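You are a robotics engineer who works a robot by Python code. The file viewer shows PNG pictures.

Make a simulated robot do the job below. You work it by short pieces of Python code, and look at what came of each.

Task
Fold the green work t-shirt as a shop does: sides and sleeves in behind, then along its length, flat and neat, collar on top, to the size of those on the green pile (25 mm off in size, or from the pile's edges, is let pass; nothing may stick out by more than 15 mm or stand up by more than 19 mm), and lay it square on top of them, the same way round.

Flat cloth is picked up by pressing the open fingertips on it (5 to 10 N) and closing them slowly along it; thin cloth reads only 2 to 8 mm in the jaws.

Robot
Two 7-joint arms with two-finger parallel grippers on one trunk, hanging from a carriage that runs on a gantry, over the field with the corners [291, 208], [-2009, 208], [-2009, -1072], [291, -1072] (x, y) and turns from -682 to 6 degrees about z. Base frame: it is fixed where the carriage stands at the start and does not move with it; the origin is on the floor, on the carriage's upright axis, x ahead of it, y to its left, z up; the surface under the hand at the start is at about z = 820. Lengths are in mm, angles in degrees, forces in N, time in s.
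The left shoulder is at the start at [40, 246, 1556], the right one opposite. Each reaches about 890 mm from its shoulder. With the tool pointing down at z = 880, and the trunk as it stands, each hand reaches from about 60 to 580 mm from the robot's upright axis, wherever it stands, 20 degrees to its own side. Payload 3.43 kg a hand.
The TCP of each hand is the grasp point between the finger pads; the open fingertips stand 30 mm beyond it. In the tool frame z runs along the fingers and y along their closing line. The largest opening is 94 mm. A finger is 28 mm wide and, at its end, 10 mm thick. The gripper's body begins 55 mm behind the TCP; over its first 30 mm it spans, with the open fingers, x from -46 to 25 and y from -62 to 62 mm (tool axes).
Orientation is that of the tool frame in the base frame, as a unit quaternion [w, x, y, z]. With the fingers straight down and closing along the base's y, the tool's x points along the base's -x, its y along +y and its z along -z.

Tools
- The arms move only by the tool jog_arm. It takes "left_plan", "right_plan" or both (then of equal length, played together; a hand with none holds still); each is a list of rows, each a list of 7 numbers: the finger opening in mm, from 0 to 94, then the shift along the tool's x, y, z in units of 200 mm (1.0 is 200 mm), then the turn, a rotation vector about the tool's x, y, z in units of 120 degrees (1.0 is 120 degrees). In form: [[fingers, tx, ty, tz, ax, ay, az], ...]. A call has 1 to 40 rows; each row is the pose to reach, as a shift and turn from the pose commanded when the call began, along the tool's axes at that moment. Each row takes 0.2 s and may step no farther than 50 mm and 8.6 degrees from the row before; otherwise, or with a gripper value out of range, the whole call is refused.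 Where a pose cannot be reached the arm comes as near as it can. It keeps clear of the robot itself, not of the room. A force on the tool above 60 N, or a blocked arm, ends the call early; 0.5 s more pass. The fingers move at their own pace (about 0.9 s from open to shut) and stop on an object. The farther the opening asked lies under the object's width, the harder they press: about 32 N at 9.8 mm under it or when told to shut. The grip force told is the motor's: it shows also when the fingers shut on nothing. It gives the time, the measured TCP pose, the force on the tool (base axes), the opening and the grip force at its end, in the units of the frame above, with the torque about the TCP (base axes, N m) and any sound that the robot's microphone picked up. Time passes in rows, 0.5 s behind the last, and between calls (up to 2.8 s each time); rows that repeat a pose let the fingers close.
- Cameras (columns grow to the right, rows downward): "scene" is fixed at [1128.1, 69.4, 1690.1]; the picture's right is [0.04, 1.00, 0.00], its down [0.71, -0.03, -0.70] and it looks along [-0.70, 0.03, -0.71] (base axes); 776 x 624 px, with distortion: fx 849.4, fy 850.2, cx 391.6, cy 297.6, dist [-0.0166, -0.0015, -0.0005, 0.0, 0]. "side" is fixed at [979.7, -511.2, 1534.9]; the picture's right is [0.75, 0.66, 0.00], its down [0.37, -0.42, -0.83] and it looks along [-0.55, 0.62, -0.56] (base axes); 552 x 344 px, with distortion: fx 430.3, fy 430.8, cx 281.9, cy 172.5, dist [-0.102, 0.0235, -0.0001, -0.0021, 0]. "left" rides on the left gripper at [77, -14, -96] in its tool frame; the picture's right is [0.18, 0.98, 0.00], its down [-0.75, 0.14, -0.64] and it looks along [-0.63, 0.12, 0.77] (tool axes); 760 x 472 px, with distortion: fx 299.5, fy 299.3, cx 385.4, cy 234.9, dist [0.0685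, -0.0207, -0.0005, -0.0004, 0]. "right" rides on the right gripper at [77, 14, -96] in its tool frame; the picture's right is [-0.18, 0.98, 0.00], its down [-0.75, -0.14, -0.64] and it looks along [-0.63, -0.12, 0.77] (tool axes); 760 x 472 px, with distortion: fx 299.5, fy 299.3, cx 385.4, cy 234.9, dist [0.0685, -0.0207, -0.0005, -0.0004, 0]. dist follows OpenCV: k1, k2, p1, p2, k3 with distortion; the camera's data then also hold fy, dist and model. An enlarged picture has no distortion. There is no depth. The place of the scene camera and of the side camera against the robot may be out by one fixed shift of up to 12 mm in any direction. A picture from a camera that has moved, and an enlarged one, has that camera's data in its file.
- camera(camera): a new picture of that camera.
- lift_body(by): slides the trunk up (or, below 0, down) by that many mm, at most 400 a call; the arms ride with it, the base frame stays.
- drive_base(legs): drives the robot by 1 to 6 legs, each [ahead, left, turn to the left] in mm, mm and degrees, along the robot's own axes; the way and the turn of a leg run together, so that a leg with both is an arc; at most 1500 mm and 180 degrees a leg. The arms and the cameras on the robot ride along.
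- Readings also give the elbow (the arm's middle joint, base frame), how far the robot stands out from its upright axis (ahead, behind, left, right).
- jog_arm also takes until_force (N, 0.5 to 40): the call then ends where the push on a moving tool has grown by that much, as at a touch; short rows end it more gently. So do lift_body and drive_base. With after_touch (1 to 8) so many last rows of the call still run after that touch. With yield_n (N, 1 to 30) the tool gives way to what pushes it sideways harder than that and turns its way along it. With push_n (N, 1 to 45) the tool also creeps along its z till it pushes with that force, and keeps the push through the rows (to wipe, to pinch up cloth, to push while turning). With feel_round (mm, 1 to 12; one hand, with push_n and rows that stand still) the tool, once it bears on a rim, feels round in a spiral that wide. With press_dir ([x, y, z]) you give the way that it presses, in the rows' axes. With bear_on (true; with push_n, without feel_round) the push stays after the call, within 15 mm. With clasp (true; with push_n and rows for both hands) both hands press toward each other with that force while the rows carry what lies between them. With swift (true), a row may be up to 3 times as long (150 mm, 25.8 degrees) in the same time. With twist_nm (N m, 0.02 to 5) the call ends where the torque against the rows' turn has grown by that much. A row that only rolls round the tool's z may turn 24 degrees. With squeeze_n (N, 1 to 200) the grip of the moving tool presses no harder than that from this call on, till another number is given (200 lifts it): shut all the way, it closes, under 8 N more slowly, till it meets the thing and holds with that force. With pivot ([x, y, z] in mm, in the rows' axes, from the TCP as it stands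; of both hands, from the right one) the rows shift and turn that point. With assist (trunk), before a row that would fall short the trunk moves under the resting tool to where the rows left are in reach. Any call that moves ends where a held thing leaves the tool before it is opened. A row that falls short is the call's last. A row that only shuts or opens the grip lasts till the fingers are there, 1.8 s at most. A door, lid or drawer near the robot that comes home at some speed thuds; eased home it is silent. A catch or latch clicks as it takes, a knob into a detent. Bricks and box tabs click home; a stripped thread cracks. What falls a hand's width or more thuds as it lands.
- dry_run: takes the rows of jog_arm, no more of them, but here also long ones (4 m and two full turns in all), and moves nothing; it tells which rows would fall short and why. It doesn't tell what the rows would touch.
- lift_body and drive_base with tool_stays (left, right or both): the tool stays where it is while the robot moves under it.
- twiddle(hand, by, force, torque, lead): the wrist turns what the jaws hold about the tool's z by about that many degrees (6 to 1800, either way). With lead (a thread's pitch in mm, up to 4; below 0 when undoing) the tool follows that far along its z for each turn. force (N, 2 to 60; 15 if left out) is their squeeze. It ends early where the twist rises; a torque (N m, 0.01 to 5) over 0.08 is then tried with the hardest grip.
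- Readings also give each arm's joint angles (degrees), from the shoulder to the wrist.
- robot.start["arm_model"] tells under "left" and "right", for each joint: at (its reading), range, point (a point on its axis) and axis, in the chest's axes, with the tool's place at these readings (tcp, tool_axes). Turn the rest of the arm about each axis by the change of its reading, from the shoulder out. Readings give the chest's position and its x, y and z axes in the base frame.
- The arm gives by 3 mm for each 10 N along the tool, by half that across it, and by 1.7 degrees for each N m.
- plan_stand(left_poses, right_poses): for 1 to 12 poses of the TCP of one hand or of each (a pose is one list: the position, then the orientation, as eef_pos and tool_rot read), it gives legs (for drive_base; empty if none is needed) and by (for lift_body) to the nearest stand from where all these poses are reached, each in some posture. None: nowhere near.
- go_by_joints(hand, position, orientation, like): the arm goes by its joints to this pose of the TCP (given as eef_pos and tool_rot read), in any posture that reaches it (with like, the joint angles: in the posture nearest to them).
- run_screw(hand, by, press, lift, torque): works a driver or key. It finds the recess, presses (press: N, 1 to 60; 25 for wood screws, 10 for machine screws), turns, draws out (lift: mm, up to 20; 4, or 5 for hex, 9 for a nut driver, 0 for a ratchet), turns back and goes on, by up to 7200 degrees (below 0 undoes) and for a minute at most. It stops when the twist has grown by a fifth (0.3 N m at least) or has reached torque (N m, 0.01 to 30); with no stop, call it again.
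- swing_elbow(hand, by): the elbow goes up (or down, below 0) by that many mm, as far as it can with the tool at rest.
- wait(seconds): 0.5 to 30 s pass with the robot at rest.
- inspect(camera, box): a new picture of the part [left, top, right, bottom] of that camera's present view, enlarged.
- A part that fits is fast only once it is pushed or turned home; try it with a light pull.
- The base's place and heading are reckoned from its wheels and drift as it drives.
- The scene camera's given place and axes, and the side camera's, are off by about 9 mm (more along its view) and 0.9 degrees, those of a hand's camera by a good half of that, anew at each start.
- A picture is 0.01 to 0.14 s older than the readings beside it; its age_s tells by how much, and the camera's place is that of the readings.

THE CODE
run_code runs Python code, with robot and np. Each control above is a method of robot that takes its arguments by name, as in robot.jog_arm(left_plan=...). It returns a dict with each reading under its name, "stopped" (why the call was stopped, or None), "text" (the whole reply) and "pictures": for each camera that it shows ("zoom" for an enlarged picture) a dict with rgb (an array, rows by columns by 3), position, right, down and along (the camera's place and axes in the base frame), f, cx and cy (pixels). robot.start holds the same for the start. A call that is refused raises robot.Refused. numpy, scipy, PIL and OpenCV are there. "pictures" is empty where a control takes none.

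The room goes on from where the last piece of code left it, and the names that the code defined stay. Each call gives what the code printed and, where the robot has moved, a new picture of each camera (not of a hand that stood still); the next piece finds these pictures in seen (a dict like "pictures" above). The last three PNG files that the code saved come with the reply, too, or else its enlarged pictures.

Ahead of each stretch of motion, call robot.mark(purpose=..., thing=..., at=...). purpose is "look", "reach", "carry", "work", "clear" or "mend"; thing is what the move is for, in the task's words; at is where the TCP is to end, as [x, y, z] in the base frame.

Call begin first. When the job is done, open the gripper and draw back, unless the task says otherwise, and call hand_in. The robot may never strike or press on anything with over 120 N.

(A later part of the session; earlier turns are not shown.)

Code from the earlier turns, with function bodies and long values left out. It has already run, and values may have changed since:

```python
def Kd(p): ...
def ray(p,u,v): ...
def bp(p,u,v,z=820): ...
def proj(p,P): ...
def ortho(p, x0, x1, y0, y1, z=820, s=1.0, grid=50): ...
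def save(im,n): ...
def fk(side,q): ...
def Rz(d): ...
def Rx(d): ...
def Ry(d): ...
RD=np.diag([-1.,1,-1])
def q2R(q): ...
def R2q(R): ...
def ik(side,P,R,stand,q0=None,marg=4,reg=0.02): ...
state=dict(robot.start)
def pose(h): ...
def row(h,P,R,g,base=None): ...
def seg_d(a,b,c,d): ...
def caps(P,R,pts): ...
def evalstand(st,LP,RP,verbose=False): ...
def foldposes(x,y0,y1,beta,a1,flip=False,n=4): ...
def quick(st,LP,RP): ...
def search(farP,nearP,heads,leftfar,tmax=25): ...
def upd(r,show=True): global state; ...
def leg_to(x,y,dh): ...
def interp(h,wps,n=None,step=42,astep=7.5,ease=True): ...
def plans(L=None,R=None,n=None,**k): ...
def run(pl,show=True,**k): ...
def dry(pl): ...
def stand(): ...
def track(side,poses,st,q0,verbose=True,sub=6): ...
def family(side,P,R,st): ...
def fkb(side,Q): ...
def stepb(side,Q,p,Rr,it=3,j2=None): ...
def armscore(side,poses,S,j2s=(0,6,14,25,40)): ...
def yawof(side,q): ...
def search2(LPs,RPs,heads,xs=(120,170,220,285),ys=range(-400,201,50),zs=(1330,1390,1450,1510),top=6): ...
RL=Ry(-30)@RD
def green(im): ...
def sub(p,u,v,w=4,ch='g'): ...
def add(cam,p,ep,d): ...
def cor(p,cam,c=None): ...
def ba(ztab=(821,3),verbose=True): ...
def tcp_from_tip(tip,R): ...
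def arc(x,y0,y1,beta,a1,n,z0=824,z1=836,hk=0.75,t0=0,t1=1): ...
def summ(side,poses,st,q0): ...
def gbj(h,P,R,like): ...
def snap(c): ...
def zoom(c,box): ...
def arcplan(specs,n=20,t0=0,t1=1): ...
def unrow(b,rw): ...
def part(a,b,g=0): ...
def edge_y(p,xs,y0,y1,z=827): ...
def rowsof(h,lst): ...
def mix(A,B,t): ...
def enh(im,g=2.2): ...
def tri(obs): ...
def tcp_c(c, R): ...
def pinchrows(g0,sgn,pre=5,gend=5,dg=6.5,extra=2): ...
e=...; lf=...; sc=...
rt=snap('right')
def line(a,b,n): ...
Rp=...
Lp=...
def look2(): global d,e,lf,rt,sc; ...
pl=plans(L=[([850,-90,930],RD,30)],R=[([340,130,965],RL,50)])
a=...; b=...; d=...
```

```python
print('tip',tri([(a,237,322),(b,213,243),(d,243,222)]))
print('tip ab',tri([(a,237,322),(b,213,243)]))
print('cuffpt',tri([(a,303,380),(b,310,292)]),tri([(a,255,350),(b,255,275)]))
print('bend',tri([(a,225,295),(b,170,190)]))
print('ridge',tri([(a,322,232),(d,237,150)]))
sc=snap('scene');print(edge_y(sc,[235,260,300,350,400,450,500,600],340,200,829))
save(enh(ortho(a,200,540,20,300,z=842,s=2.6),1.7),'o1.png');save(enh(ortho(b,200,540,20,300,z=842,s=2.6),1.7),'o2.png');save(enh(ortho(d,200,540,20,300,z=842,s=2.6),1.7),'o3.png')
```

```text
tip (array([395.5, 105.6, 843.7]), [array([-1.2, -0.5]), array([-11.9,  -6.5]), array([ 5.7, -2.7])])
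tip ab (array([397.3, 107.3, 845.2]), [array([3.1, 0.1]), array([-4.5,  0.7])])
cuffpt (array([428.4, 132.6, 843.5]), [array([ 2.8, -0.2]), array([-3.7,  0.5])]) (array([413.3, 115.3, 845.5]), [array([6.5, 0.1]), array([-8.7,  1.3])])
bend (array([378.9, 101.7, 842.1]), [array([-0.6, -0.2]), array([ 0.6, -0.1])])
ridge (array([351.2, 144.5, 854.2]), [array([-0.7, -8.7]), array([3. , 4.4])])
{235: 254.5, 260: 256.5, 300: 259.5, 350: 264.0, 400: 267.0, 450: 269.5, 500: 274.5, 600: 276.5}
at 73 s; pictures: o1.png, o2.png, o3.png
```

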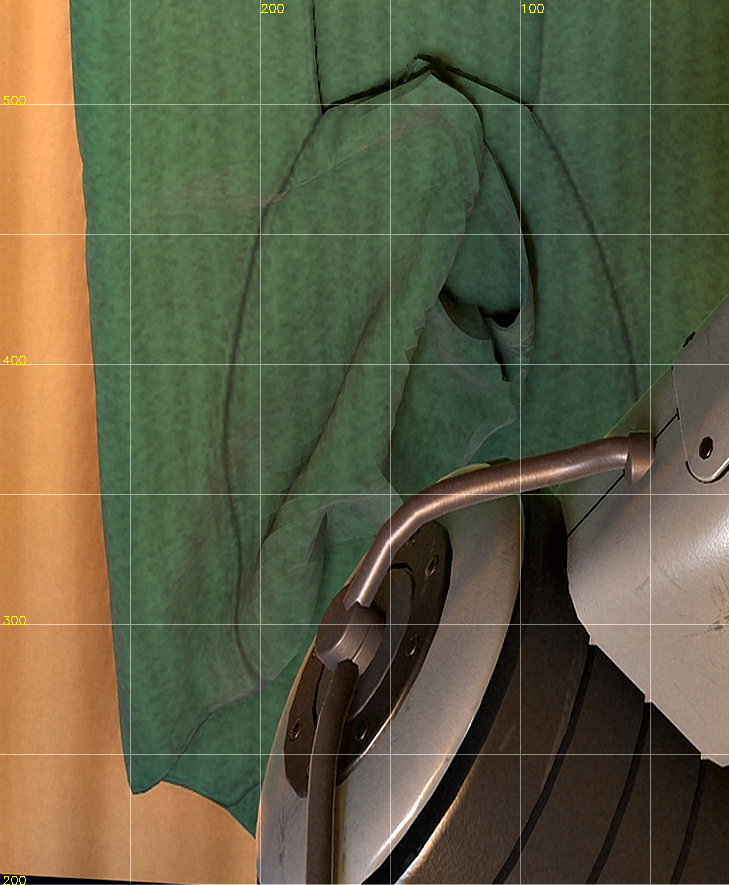

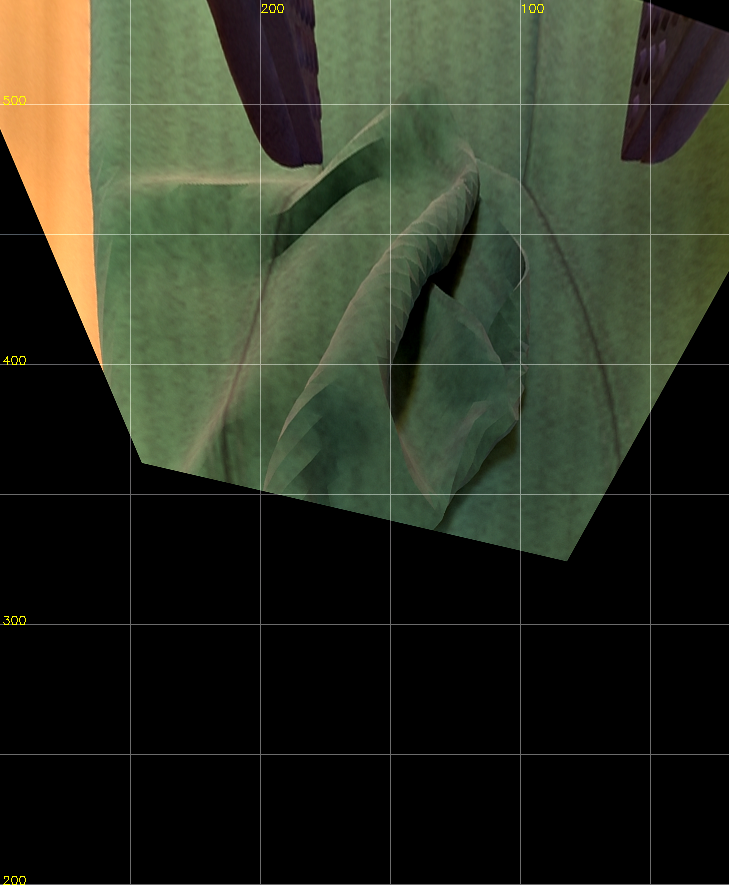

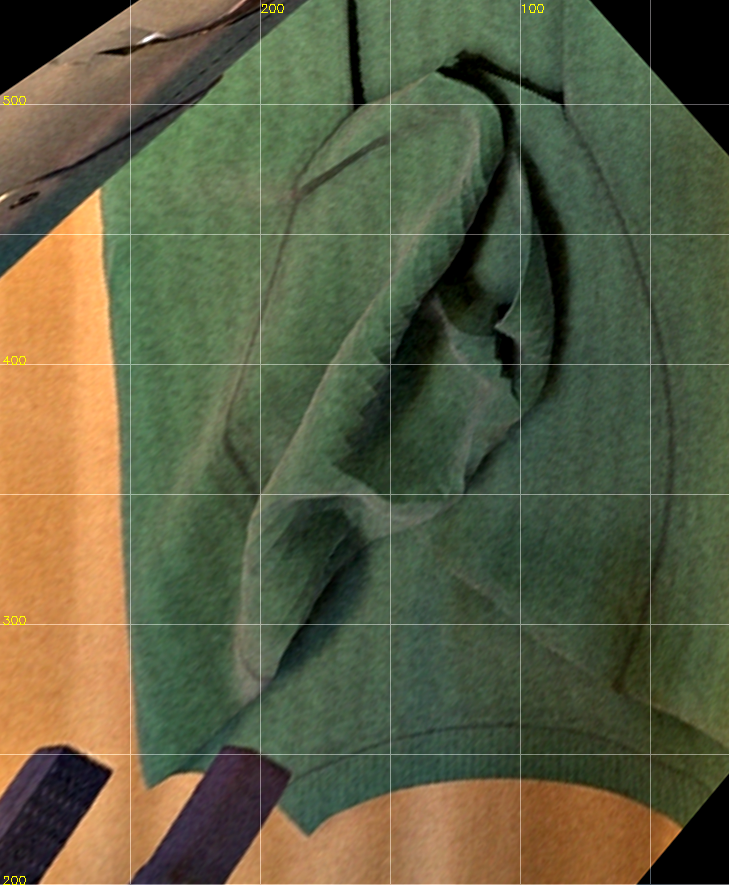

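```python
pl=plans(R=[(tcp_c([380,110,880],RL),RL,42),(tcp_c([384,110,832],RL),RL,42)],n=7)
pl['right_plan']+=[row('right',tcp_c([384,110,832],RL),RL,g) for g in (30,18,0,0,0)]
up=[[382,114,850],[379,124,880],[376,142,915],[374,168,950],[372,200,982],[370,235,1008],[369,270,1024],[368,305,1022],[368,335,1008]]
if dry(dict(right_plan=pl['right_plan']+rowsof('right',[(tcp_c(p,RL),RL,0) for p in up]))):
    robot.mark(purpose='mend',thing='green t-shirt: re-grip the sleeve tip',at=[380,110,864])
    r=run(pl)
    save(enh(zoom('right',[300,90,490,220])['rgb'],1.7),'b.png');save(enh(zoom('side',[215,150,345,240])['rgb'],1.7),'c.png')
```

```text
dry: every row is in reach
t 77.3 stopped None base [280.4, 195.3, -89.6] chest [281.6, 194.5, 1492.1]
left [849.5, -89.8, 930.0] [-0.001, -0.002, 1.0, -0.001] F [0.8, -1.5, -1.6] open 29.9 grip 0.0 q [7.5, 4.1, 44.9, 80.5, 59.1, -87.4, -14.2]
right [378.9, 109.3, 864.1] [0.256, 0.0, 0.967, -0.002] F [-0.8, 2.1, 0.0] open 2.9 grip 26.4 q [-8.0, 18.2, -72.3, 92.9, -8.3, -44.3, -9.6]
["right joints allow a turn about the tool's z of: [120.0, -240.0]"]
at 77 s; pictures: scene, right, side, b.png, c.png
```

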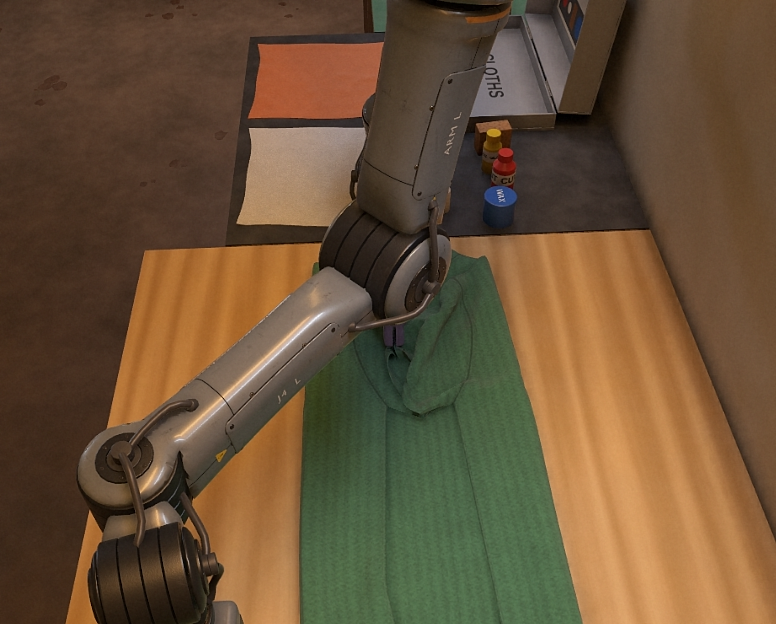

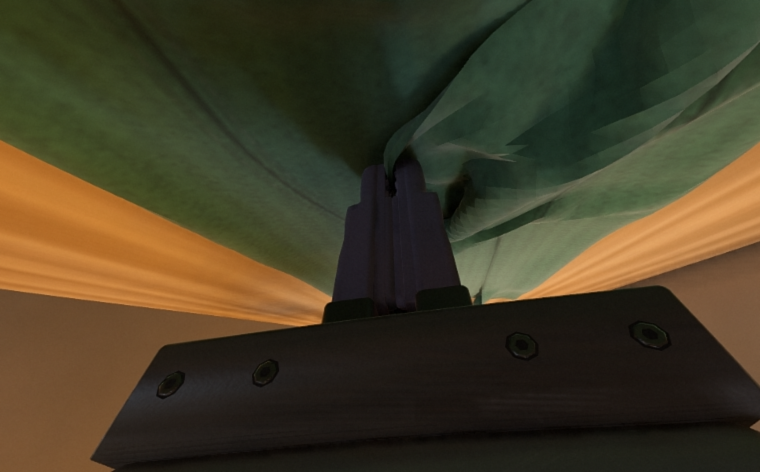

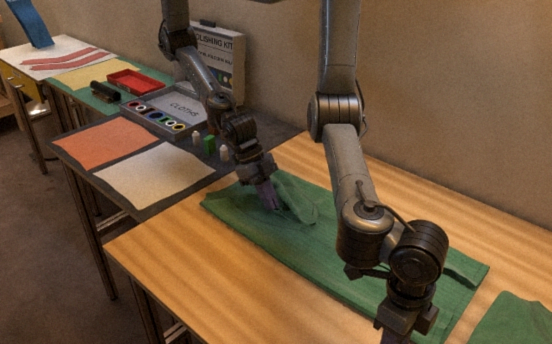

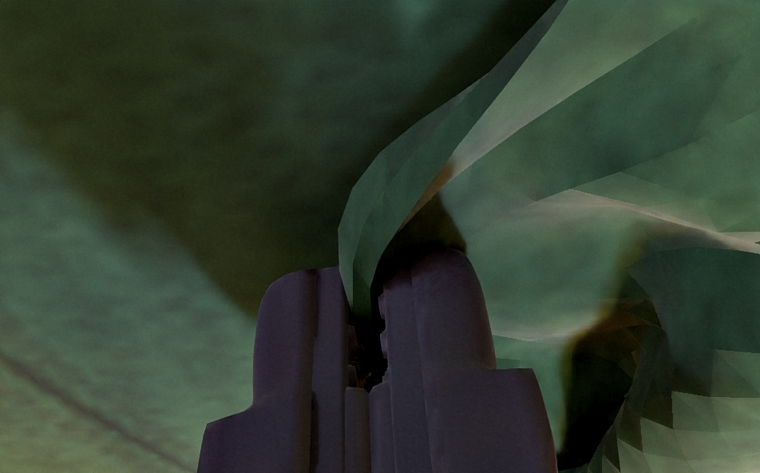

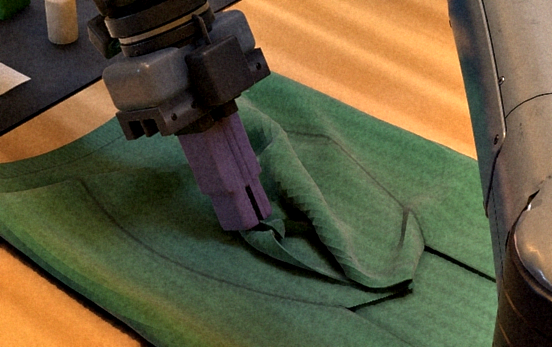

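```python
pl=dict(right_plan=rowsof('right',[(tcp_c(p,RL),RL,0) for p in [[383,111,838]]+up[:-1]+[[368,322,1017]]]))
robot.mark(purpose='mend',thing='green t-shirt: lift the sleeve straight',at=[363,322,1049])
r=run(pl)
a=zoom('scene',[400,180,620,440]);d=zoom('side',[215,80,385,240])
save(enh(a['rgb'],1.5),'a.png');save(enh(d['rgb'],1.5),'c.png')
```

```text
t 79.7 stopped None base [280.4, 195.3, -89.6] chest [281.5, 194.7, 1492.2]
left [849.5, -89.5, 929.9] [-0.001, -0.002, 1.0, -0.001] F [1.5, -0.5, -2.5] open 29.9 grip 0.0 q [7.5, 4.1, 44.9, 80.4, 59.1, -87.4, -14.3]
right [362.9, 322.1, 1049.2] [0.26, 0.001, 0.966, 0.001] F [-1.2, 0.8, 0.4] open 2.9 grip 27.2 q [-18.0, 18.6, -115.6, 117.0, 69.6, -53.2, -54.4]
["right joints allow a turn about the tool's z of: [250.0, -130.0]"]
at 81 s; pictures: scene, right, side, a.png, c.png
```

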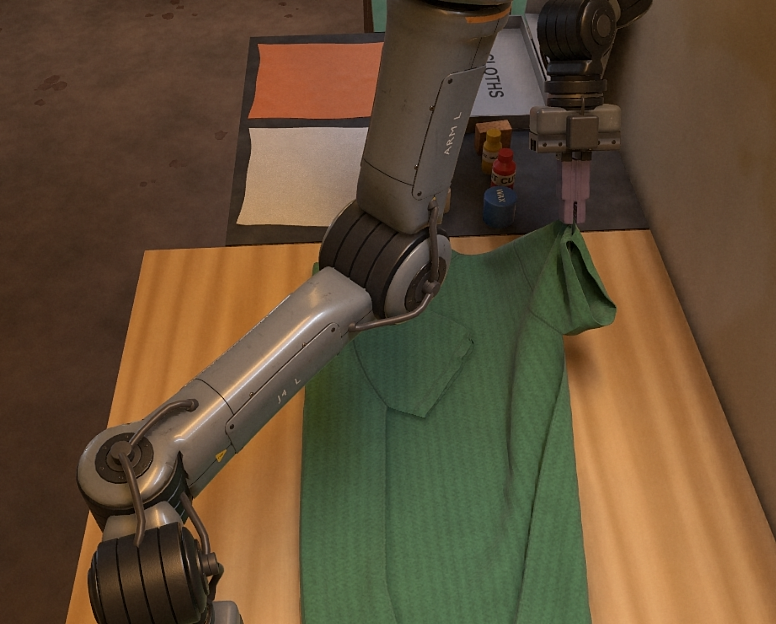

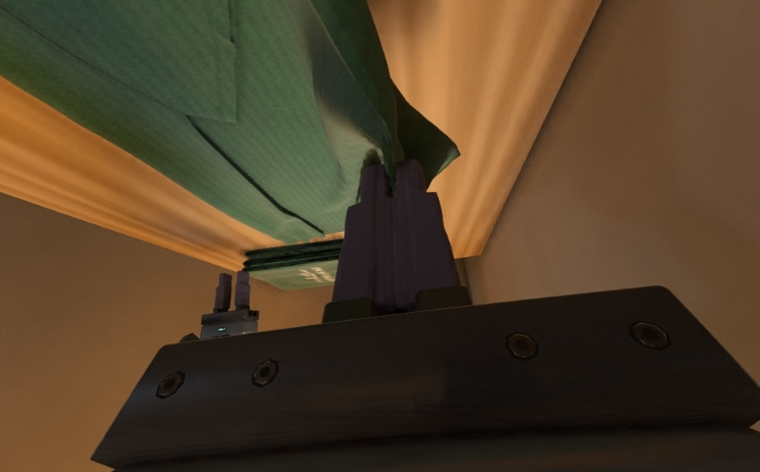

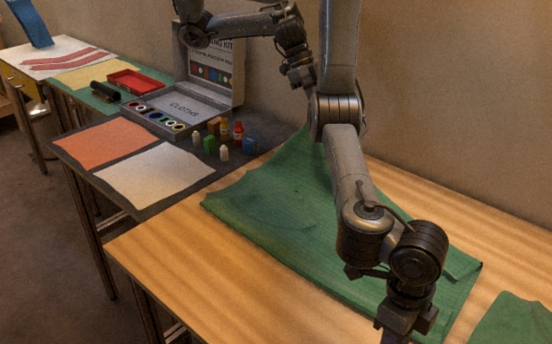

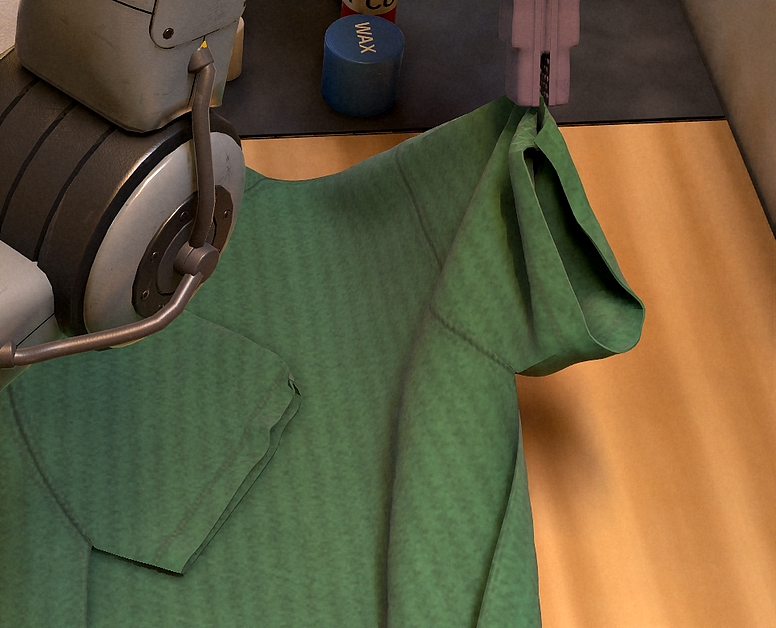

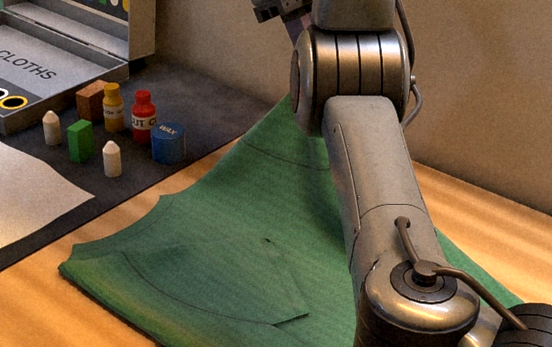

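```python
pts=[[368,324,1010],[368,310,1006],[368,288,1004],[368,262,1002],[368,234,997],[368,206,988],[368,180,974],[368,156,956],[368,134,935],[368,116,912],[368,102,890],[368,92,870],[368,85,856],[368,82,848]]
Rs=[]
for k,p in enumerate(pts):
    R=Rx(30*(k/(len(pts)-1))**1.3)@RL;Rs.append((tcp_c(p,R),R,0))
pl=dict(right_plan=rowsof('right',Rs))
if dry(pl):
    robot.mark(purpose='mend',thing='green t-shirt: lay the second sleeve in again',at=[float(v) for v in Rs[-1][0]])
    r=run(pl)
    a=zoom('scene',[340,240,560,460]);d=zoom('side',[215,150,345,240]);sc=snap('scene')
    save(enh(a['rgb'],1.5),'a.png');save(enh(d['rgb'],1.5),'c.png')
    print(edge_y(sc,[235,260,300,350,400,450,500,600,700,745],340,200,829),edge_y(sc,[450,500,600,700,745],-80,60))
```

```text
dry: every row is in reach
t 83.8 stopped None base [280.4, 195.3, -89.6] chest [281.7, 194.6, 1491.8]
left [849.7, -89.7, 930.0] [-0.001, -0.002, 1.0, -0.001] F [2.3, -1.3, -1.5] open 29.9 grip 0.1 q [7.5, 4.1, 44.8, 80.5, 59.2, -87.5, -14.2]
right [363.7, 65.5, 876.5] [0.251, 0.066, 0.933, 0.25] F [0.0, 0.9, 0.2] open 2.9 grip 27.6 q [-15.1, -10.4, -14.7, 75.1, -73.8, -66.1, 0.9]
["right joints allow a turn about the tool's z of: [0.0, -260.0]"]
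{235: 253.0, 260: 257.0, 300: 261.5, 350: 263.0, 400: 262.0, 450: 259.5, 500: 258.5, 600: 261.5, 700: 274.5, 745: 281.0} {450: -8.5, 500: -9.5, 600: -10.0, 700: -9.0, 745: -6.5}
at 84 s; pictures: scene, right, side, a.png, c.png
```

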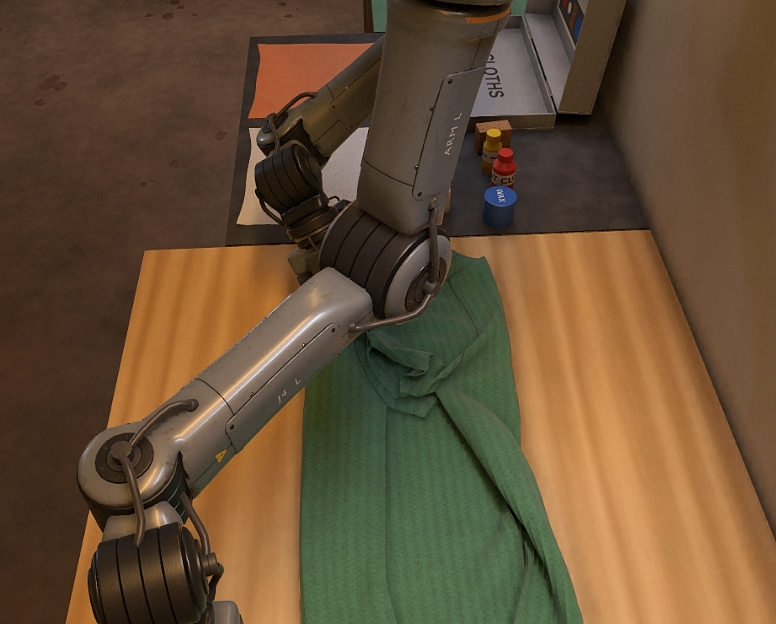

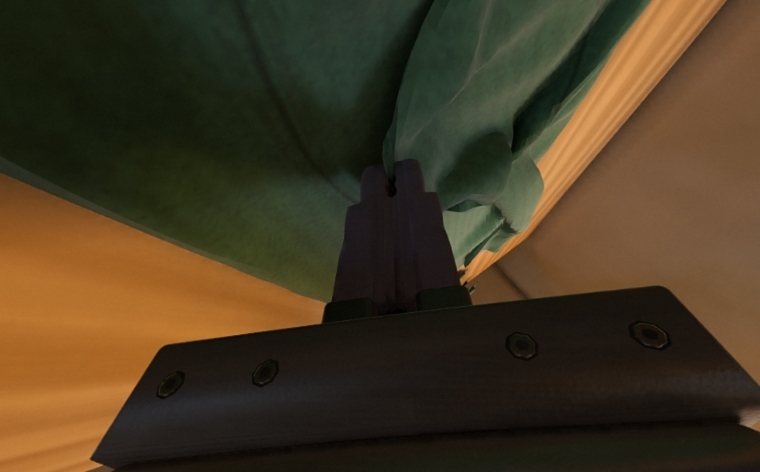

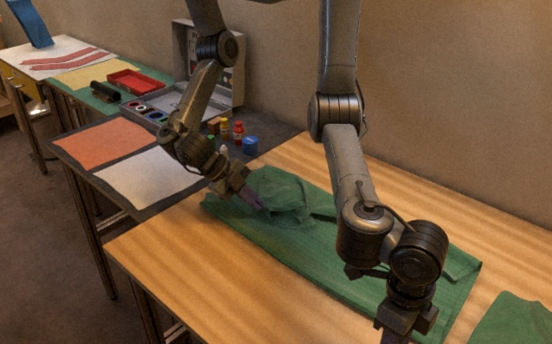

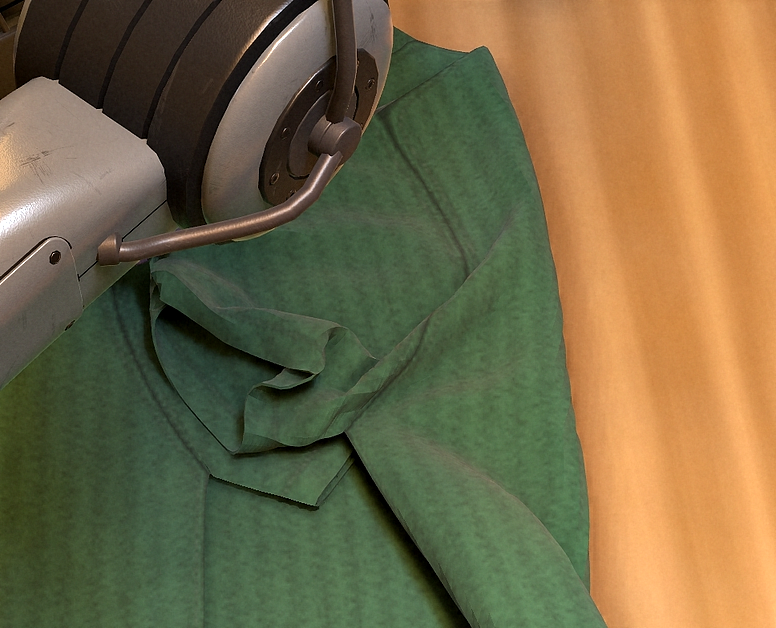

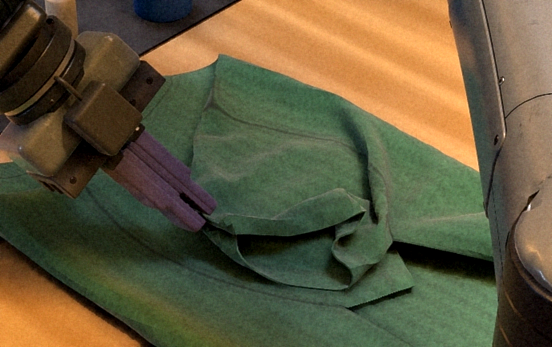

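```python
pl=plans(L=[([850,200,925],RD,40)])
if dry(pl):
    robot.mark(purpose='mend',thing='green t-shirt: reach the second hem corner',at=[850,200,925])
    r=run(pl)
    b=zoom('left',[300,20,600,220]);d=zoom('side',[400,225,500,315])
    save(enh(b['rgb'],1.6),'b.png');save(enh(d['rgb'],1.6),'c.png');save(enh(ortho(snap('left'),760,930,-30,320,z=830,s=2.6),1.6),'o1.png')
```

```text
dry: every row is in reach
t 87.7 stopped None base [280.4, 195.3, -89.6] chest [281.7, 194.5, 1491.8]
left [851.6, 199.4, 925.4] [0.003, -0.002, 1.0, 0.003] F [1.2, -2.2, -0.9] open 40.0 grip 0.0 q [0.5, -8.5, 88.6, 97.7, 42.0, -88.4, -40.8]
right [363.8, 65.5, 876.5] [0.251, 0.065, 0.933, 0.249] F [0.0, 2.8, -1.4] open 2.9 grip 27.0 q [-15.1, -10.4, -14.7, 75.1, -73.8, -66.2, 0.9]
["left joints allow a turn about the tool's z of: [240.0, -250.0]"]
at 88 s; pictures: scene, left, side, b.png, c.png, o1.png
```

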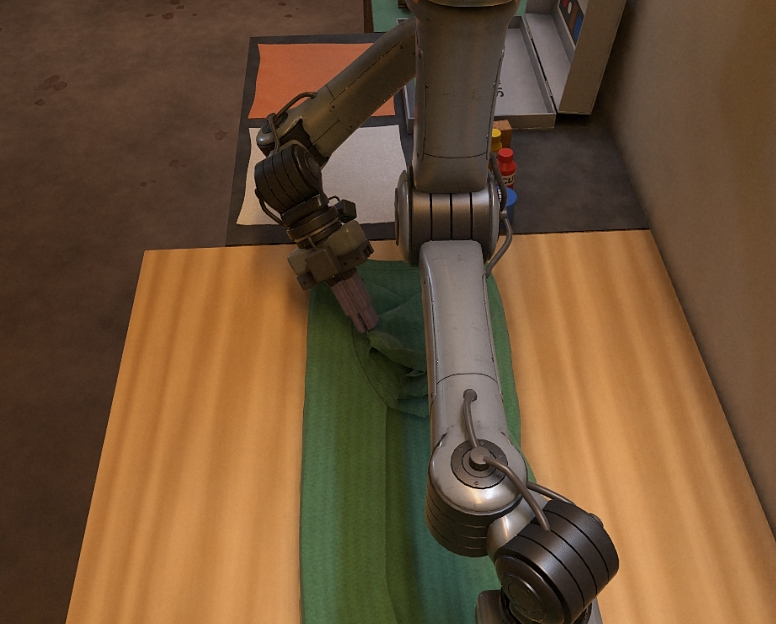

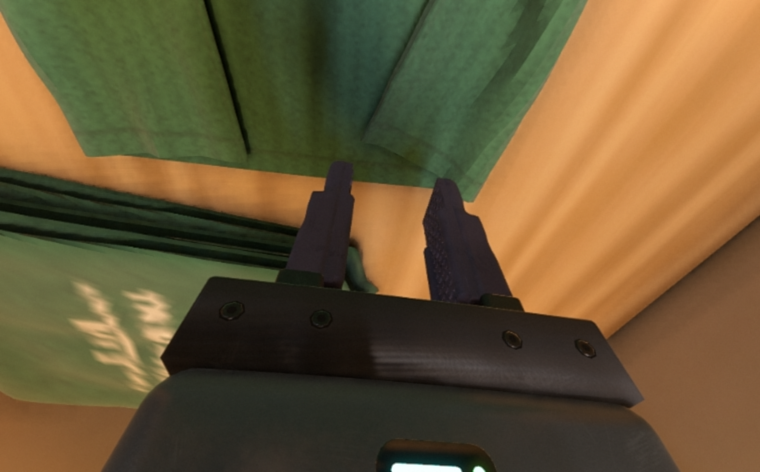

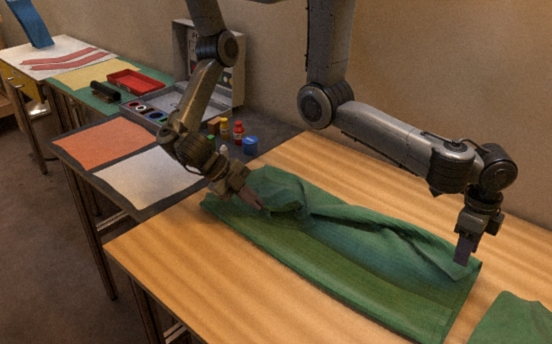

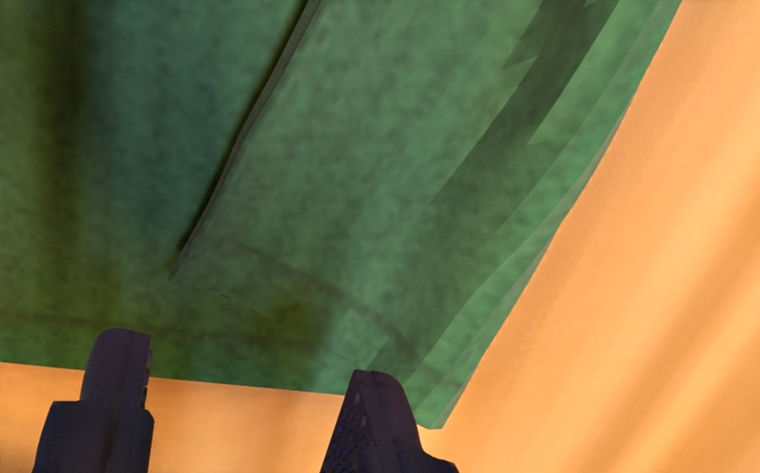

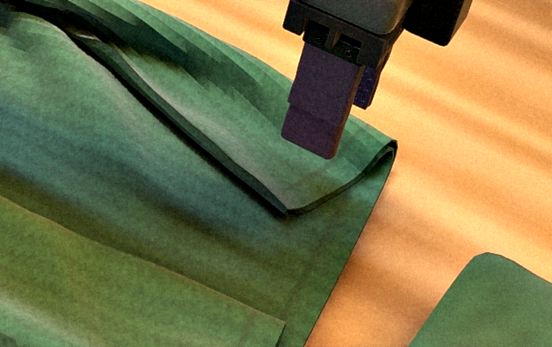

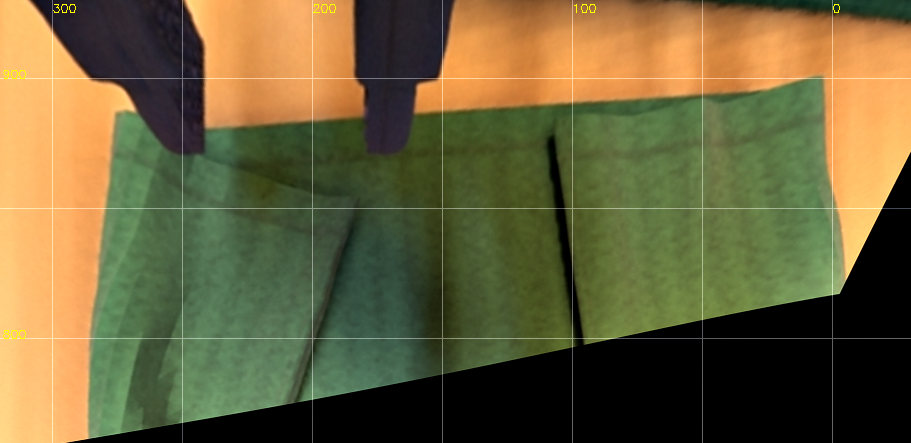

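```python
def spline(pts,n):
    pts=np.array(pts,float);s=np.linspace(0,1,len(pts));u=np.linspace(0,1,n+1)[1:];u=u-0.4*np.sin(2*np.pi*u)/(2*np.pi)
    from scipy.interpolate import CubicSpline
    return CubicSpline(s,pts,bc_type='natural')(u)
UL=[[838,212,826,0],[850,220,862,0],[866,238,905,0],[878,262,934,0],[882,300,922,0],[884,335,882,0],[884,354,842,0]]
UR=[[368,82,848,30],[366,125,935,20],[362,195,1015,12],[358,290,1062,12],[356,388,1025,18],[355,458,942,24],[355,488,858,25]]
def tiprows(h,pts,n,beta,g=0):
    out=[]
    for x,y,z,a_ in spline(pts,n):
        R=Rx(a_)@Ry(-beta)@RD;out.append((tcp_c([x,y,z],R),R,g))
    return out
Ls=tiprows('left',UL,24,0);Rs=tiprows('right',UR,24,30)
dry(dict(left_plan=rowsof('left',[(np.array([838,196,855]),RD,0)]+Ls),right_plan=rowsof('right',[Rs[0]]+Rs)))
st=stand()
print(*summ('left',[(P,R) for P,R,g in Ls[::2]+Ls[::-2]],st,state['left_joint angles']));print(*summ('right',[(P,R) for P,R,g in Rs[::2]+Rs[::-2]],st,state['right_joint angles']))
for h in('left','right'):
    print(h,state[h+'_elbow'])
    for q in family(h,*pose(h),st):print(q,ik(h,*pose(h),st,q)[2][3])
```

```text
dry: every row is in reach
min [ -3.3  -7.1  94.5  73.8  25.7 -96.2 -54.7] max [  8.9   7.4 119.3  98.2  37.4 -76.6 -41.7]
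min [ -36.7  -10.3 -139.4   80.1  -77.4  -76.4    2.4] max [ 20.9  27.  -15.2 132.8  21.4 -37.7  42.9]
left [509.0, 152.0, 1152.0]
[ -0.7  -5.  107.2  94.1 -64.8 -87.9  47.6] [ 528.2  169.5 1151.9]
[  1.2  -5.   86.3  94.3  63.7 -88.  -60.2] [ 529.7  147.4 1151.7]
[  5.1  -0.1  89.2  89.8  84.  -84.5 -83.4] [ 551.4  134.8 1153.1]
[-31.5   5.   74.2  90.3 -82.3 -58.6  99.4] [ 595.5  340.4 1213.8]
[-44.3  12.   59.8  92.3 -73.8 -45.6 109.6] [ 623.5  373.1 1247.6]
[  29.5   12.   117.8   90.4   82.1  -58.2 -113.4] [ 638.1   -2.9 1211.9]
[-54.2  20.   49.1  94.  -65.3 -35.6 118.3] [ 664.5  396.7 1293.5]
[  39.6   20.   129.2   92.1   74.7  -46.8 -122.3] [ 668.   -25.3 1240.3]
[  53.3   35.   143.8   94.8   61.3  -31.7 -135.8] [ 734.7  -41.6 1307.6]
right [105.0, 210.0, 1164.0]
[-11.7  -5.  -23.   75.2 -73.9 -58.6   8.7] [  77.2  192.9 1156.5]
[ -7.8  -0.  -31.6  75.6 -72.5 -51.1  15.5] [  52.   172.5 1152.5]
[ -2.9   5.  -41.7  76.5 -69.7 -43.1  22.4] [  27.   146.2 1151.7]
[  7.9  12.  -60.8  78.5 -62.4 -29.6  34.2] [  -7.5   90.8 1160.1]
at 88 s; pictures: scene, side
```

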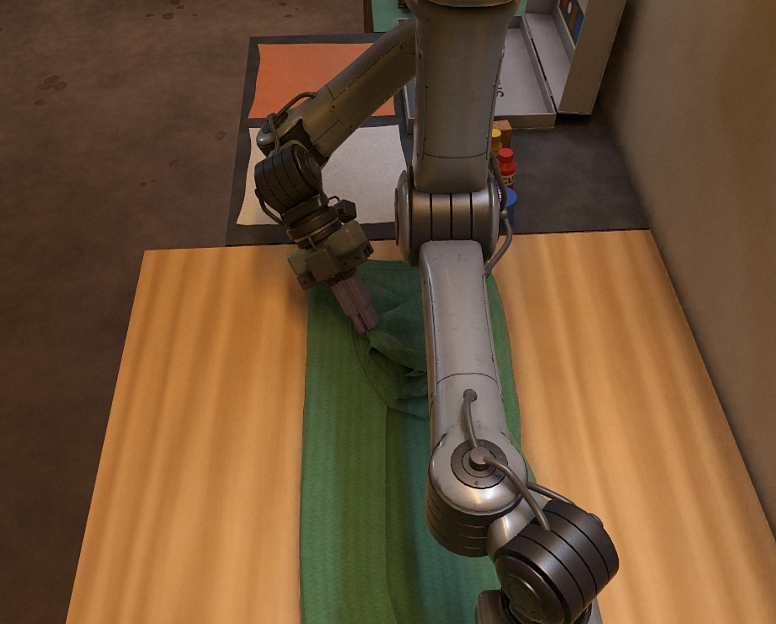

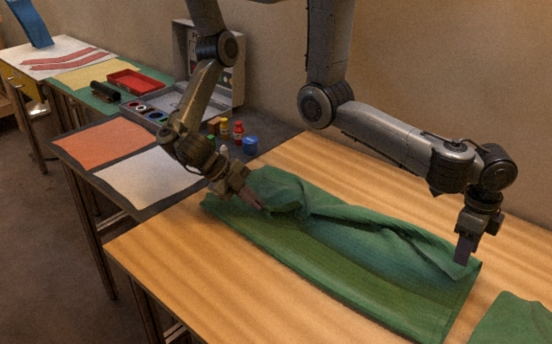

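```python
robot.mark(purpose='mend',thing='green t-shirt: pinch the flap corner',at=[838,211,855])
pl=plans(L=[([838,196,875],RD,36),([838,196,855],RD,36)],n=6)
r=run(pl)
pr=pinchrows(36,1,pre=0,extra=1)
r=run(dict(left_plan=pr))
save(enh(zoom('left',[310,110,480,230])['rgb'],1.6),'b.png');save(enh(zoom('side',[400,225,500,315])['rgb'],1.6),'c.png')
```

```text
t 89.3 stopped None base [280.4, 195.3, -89.6] chest [281.7, 194.5, 1492.0]
left [838.0, 196.5, 855.5] [-0.001, 0.004, 1.0, -0.002] F [0.8, -0.4, 1.0] open 35.8 grip 0.1 q [10.5, -6.6, 101.4, 86.1, 36.1, -75.0, -47.4]
right [363.7, 65.5, 876.5] [0.251, 0.065, 0.933, 0.249] F [-0.2, 0.6, -1.2] open 2.9 grip 27.3 q [-15.1, -10.4, -14.7, 75.1, -73.8, -66.2, 0.9]
["left joints allow a turn about the tool's z of: [340.0, -290.0]"]
t 91.1 stopped None base [280.4, 195.3, -89.6] chest [281.6, 194.5, 1491.9]
left [837.8, 212.3, 856.0] [-0.001, 0.003, 1.0, -0.001] F [1.0, -1.8, -0.2] open 3.2 grip 31.4 q [10.0, -6.1, 103.6, 86.0, 34.6, -75.4, -48.0]
right [363.6, 65.4, 876.5] [0.251, 0.065, 0.933, 0.249] F [-1.4, 1.6, -0.3] open 2.9 grip 27.5 q [-15.1, -10.4, -14.7, 75.1, -73.8, -66.2, 0.9]
["left joints allow a turn about the tool's z of: [340.0, -290.0]"]
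at 91 s; pictures: scene, left, side, b.png, c.png
```

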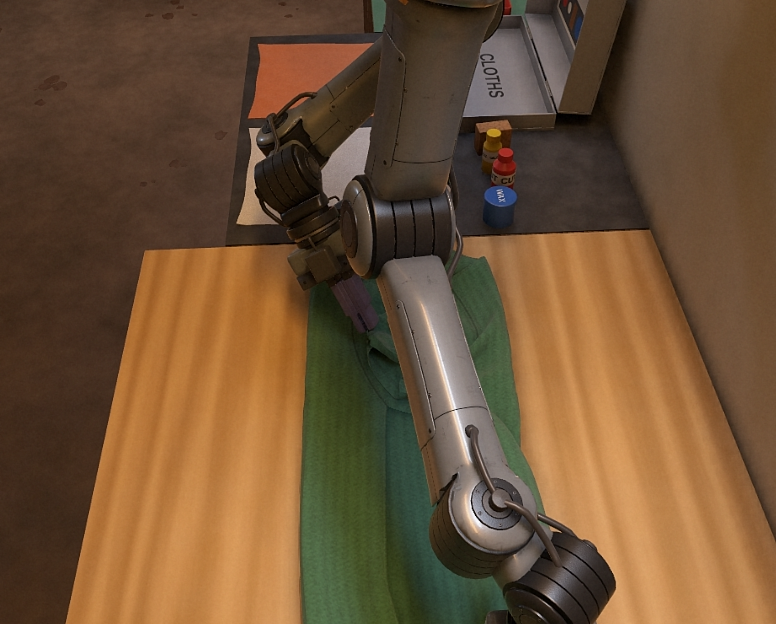

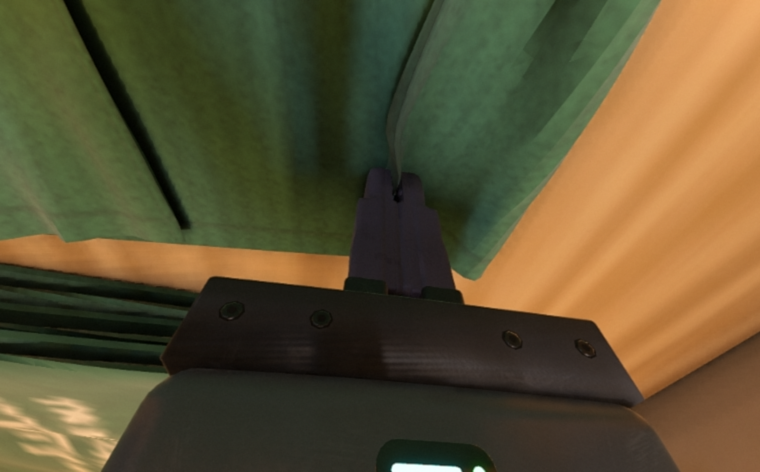

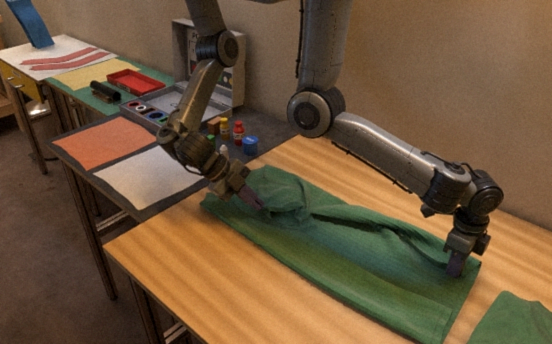

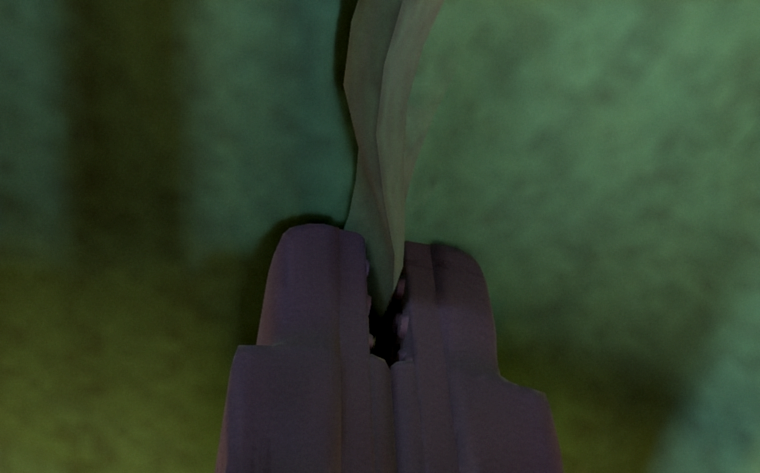

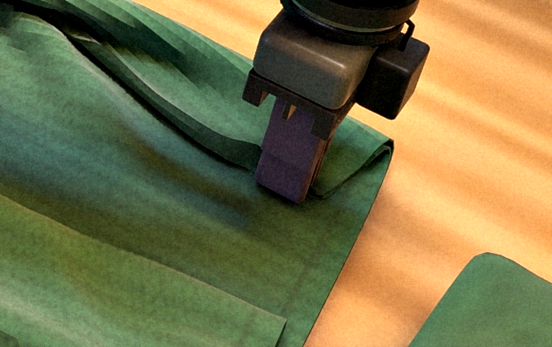

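```python
Ls=tiprows('left',UL,26,0);Rs=tiprows('right',UR,26,30)
pl=dict(left_plan=rowsof('left',Ls),right_plan=rowsof('right',Rs))
if dry(pl):
    robot.mark(purpose='mend',thing='green t-shirt: open the second side out',at=[884,354,872])
    r=run(pl)
    a=zoom('scene',[440,220,700,480]);d=zoom('side',[230,130,520,320])
    save(enh(a['rgb'],1.5),'a.png');save(enh(d['rgb'],1.5),'c.png')
```

```text
dry: every row is in reach
t 96.8 stopped None base [280.4, 195.3, -89.6] chest [281.6, 194.4, 1492.0]
left [883.8, 354.1, 871.3] [-0.002, -0.002, 1.0, -0.001] F [1.6, -1.9, -1.1] open 3.2 grip 31.8 q [1.7, 8.0, 119.6, 73.2, 27.7, -78.3, -56.7]
right [351.3, 474.5, 887.8] [0.255, 0.058, 0.942, 0.21] F [0.0, 0.1, -1.3] open 2.9 grip 27.1 q [-4.0, 12.3, -126.8, 82.9, 10.9, -36.0, 30.7]
["left joints allow a turn about the tool's z of: [280.0, -280.0]", "right joints allow a turn about the tool's z of: [230.0, -220.0]"]
at 97 s; pictures: scene, right, left, side, a.png, c.png
```

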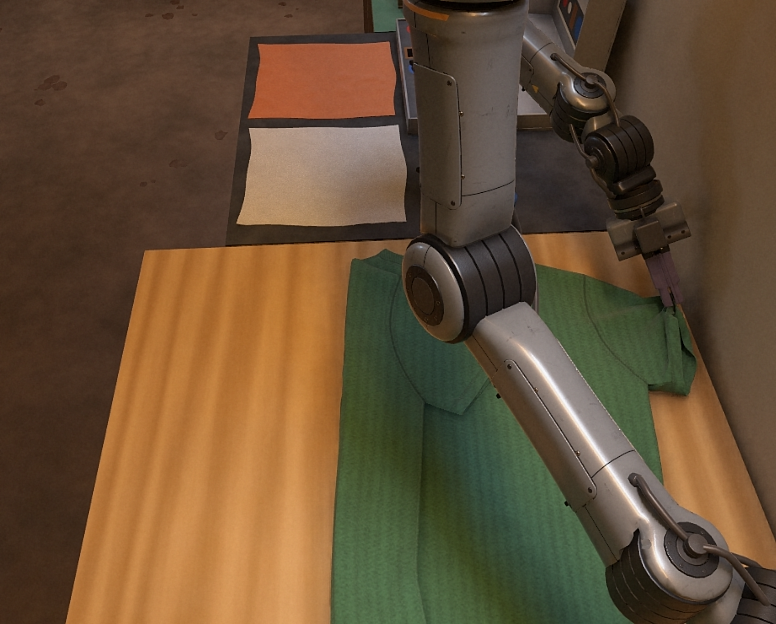

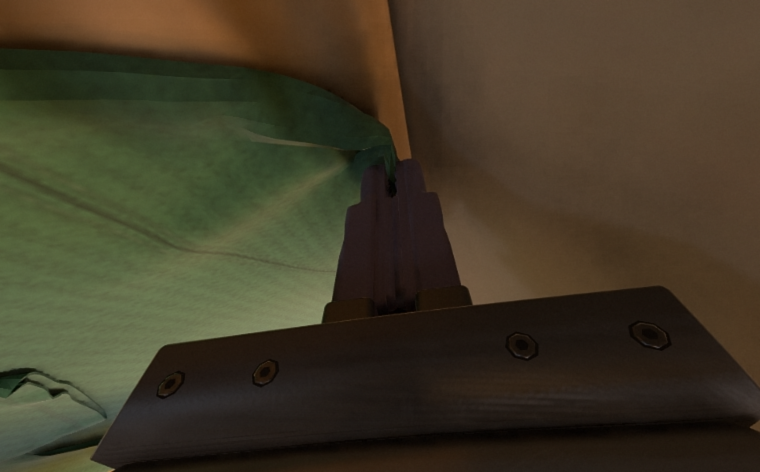

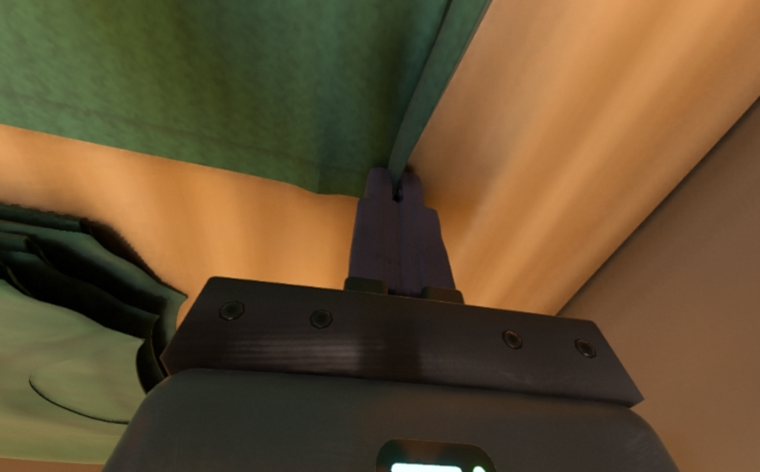

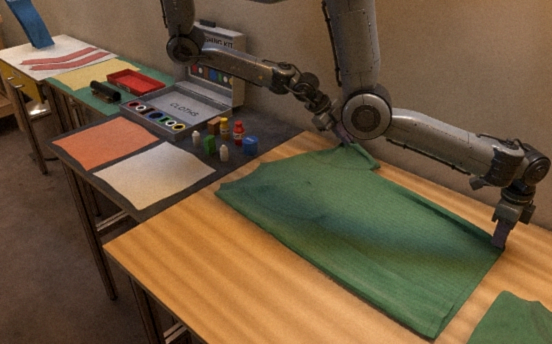

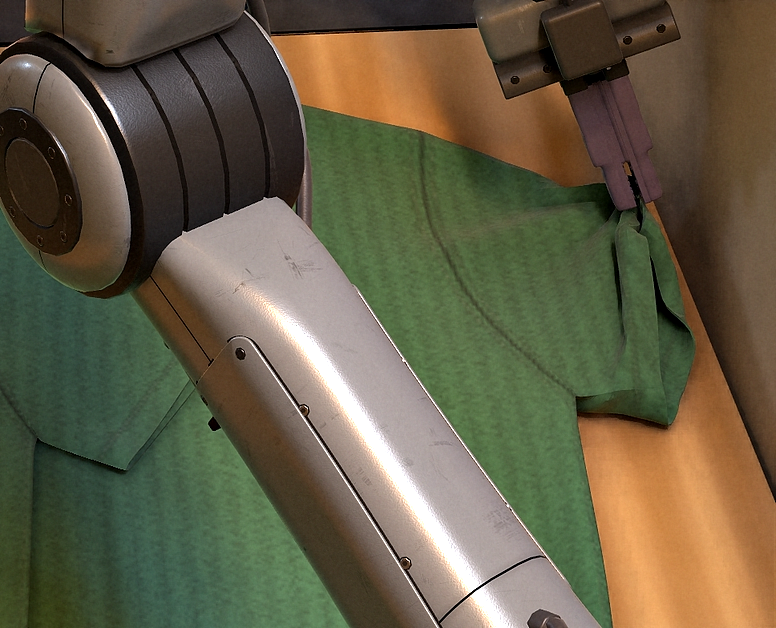

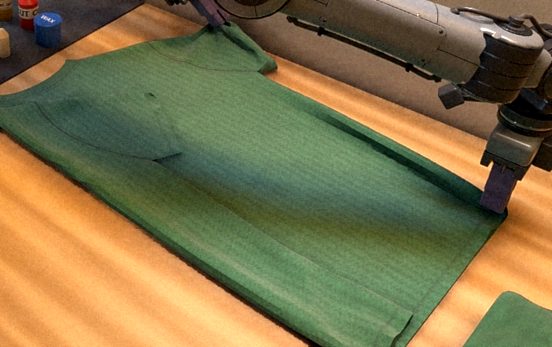

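```python
sc=snap('scene');sd=snap('side');lf=snap('left')
print(edge_y(sc,[235,260,300,400,500,600,700,745],-40,120),edge_y(sd,[300,500,600,700,800,850],-40,120))
print('far',edge_y(sc,[490,520,560],480,350,823),edge_y(sd,[520,560,600,650,700],480,340,823))
a=zoom('scene',[600,260,720,410]);d=zoom('side',[310,125,400,190]);e=zoom('side',[390,170,530,344])
save(enh(a['rgb'],1.5),'a.png');save(np.vstack([enh(d['rgb'],1.5)]),'c.png')
save(enh(ortho(sd,150,950,-40,560,z=826,s=1.2),1.4),'o1.png')
print('apL',bp(a,*sub(a,*proj(a,bp(sc,648,385,823))[0]),823),'nkR',bp(sc,*sub(sc,386,249),823),'shL',bp(sc,584,274,823))
```

```text
{235: 54.0, 260: 51.5, 300: 48.5, 400: 43.0, 500: 37.0, 600: 30.5, 700: 25.5, 745: 24.0} {300: 50.5, 500: 36.5, 600: 31.0, 700: 26.5, 800: 24.0, 850: 24.0}
far {490: 426.5, 520: 423.0, 560: 419.0} {520: None, 560: None, 600: None, 650: None, 700: 424.5}
apL [467.8 431.6 823. ] nkR [191.6 106.  823. ] shL [261.6 391.9 823. ]
at 97 s; pictures: a.png, c.png, o1.png
```

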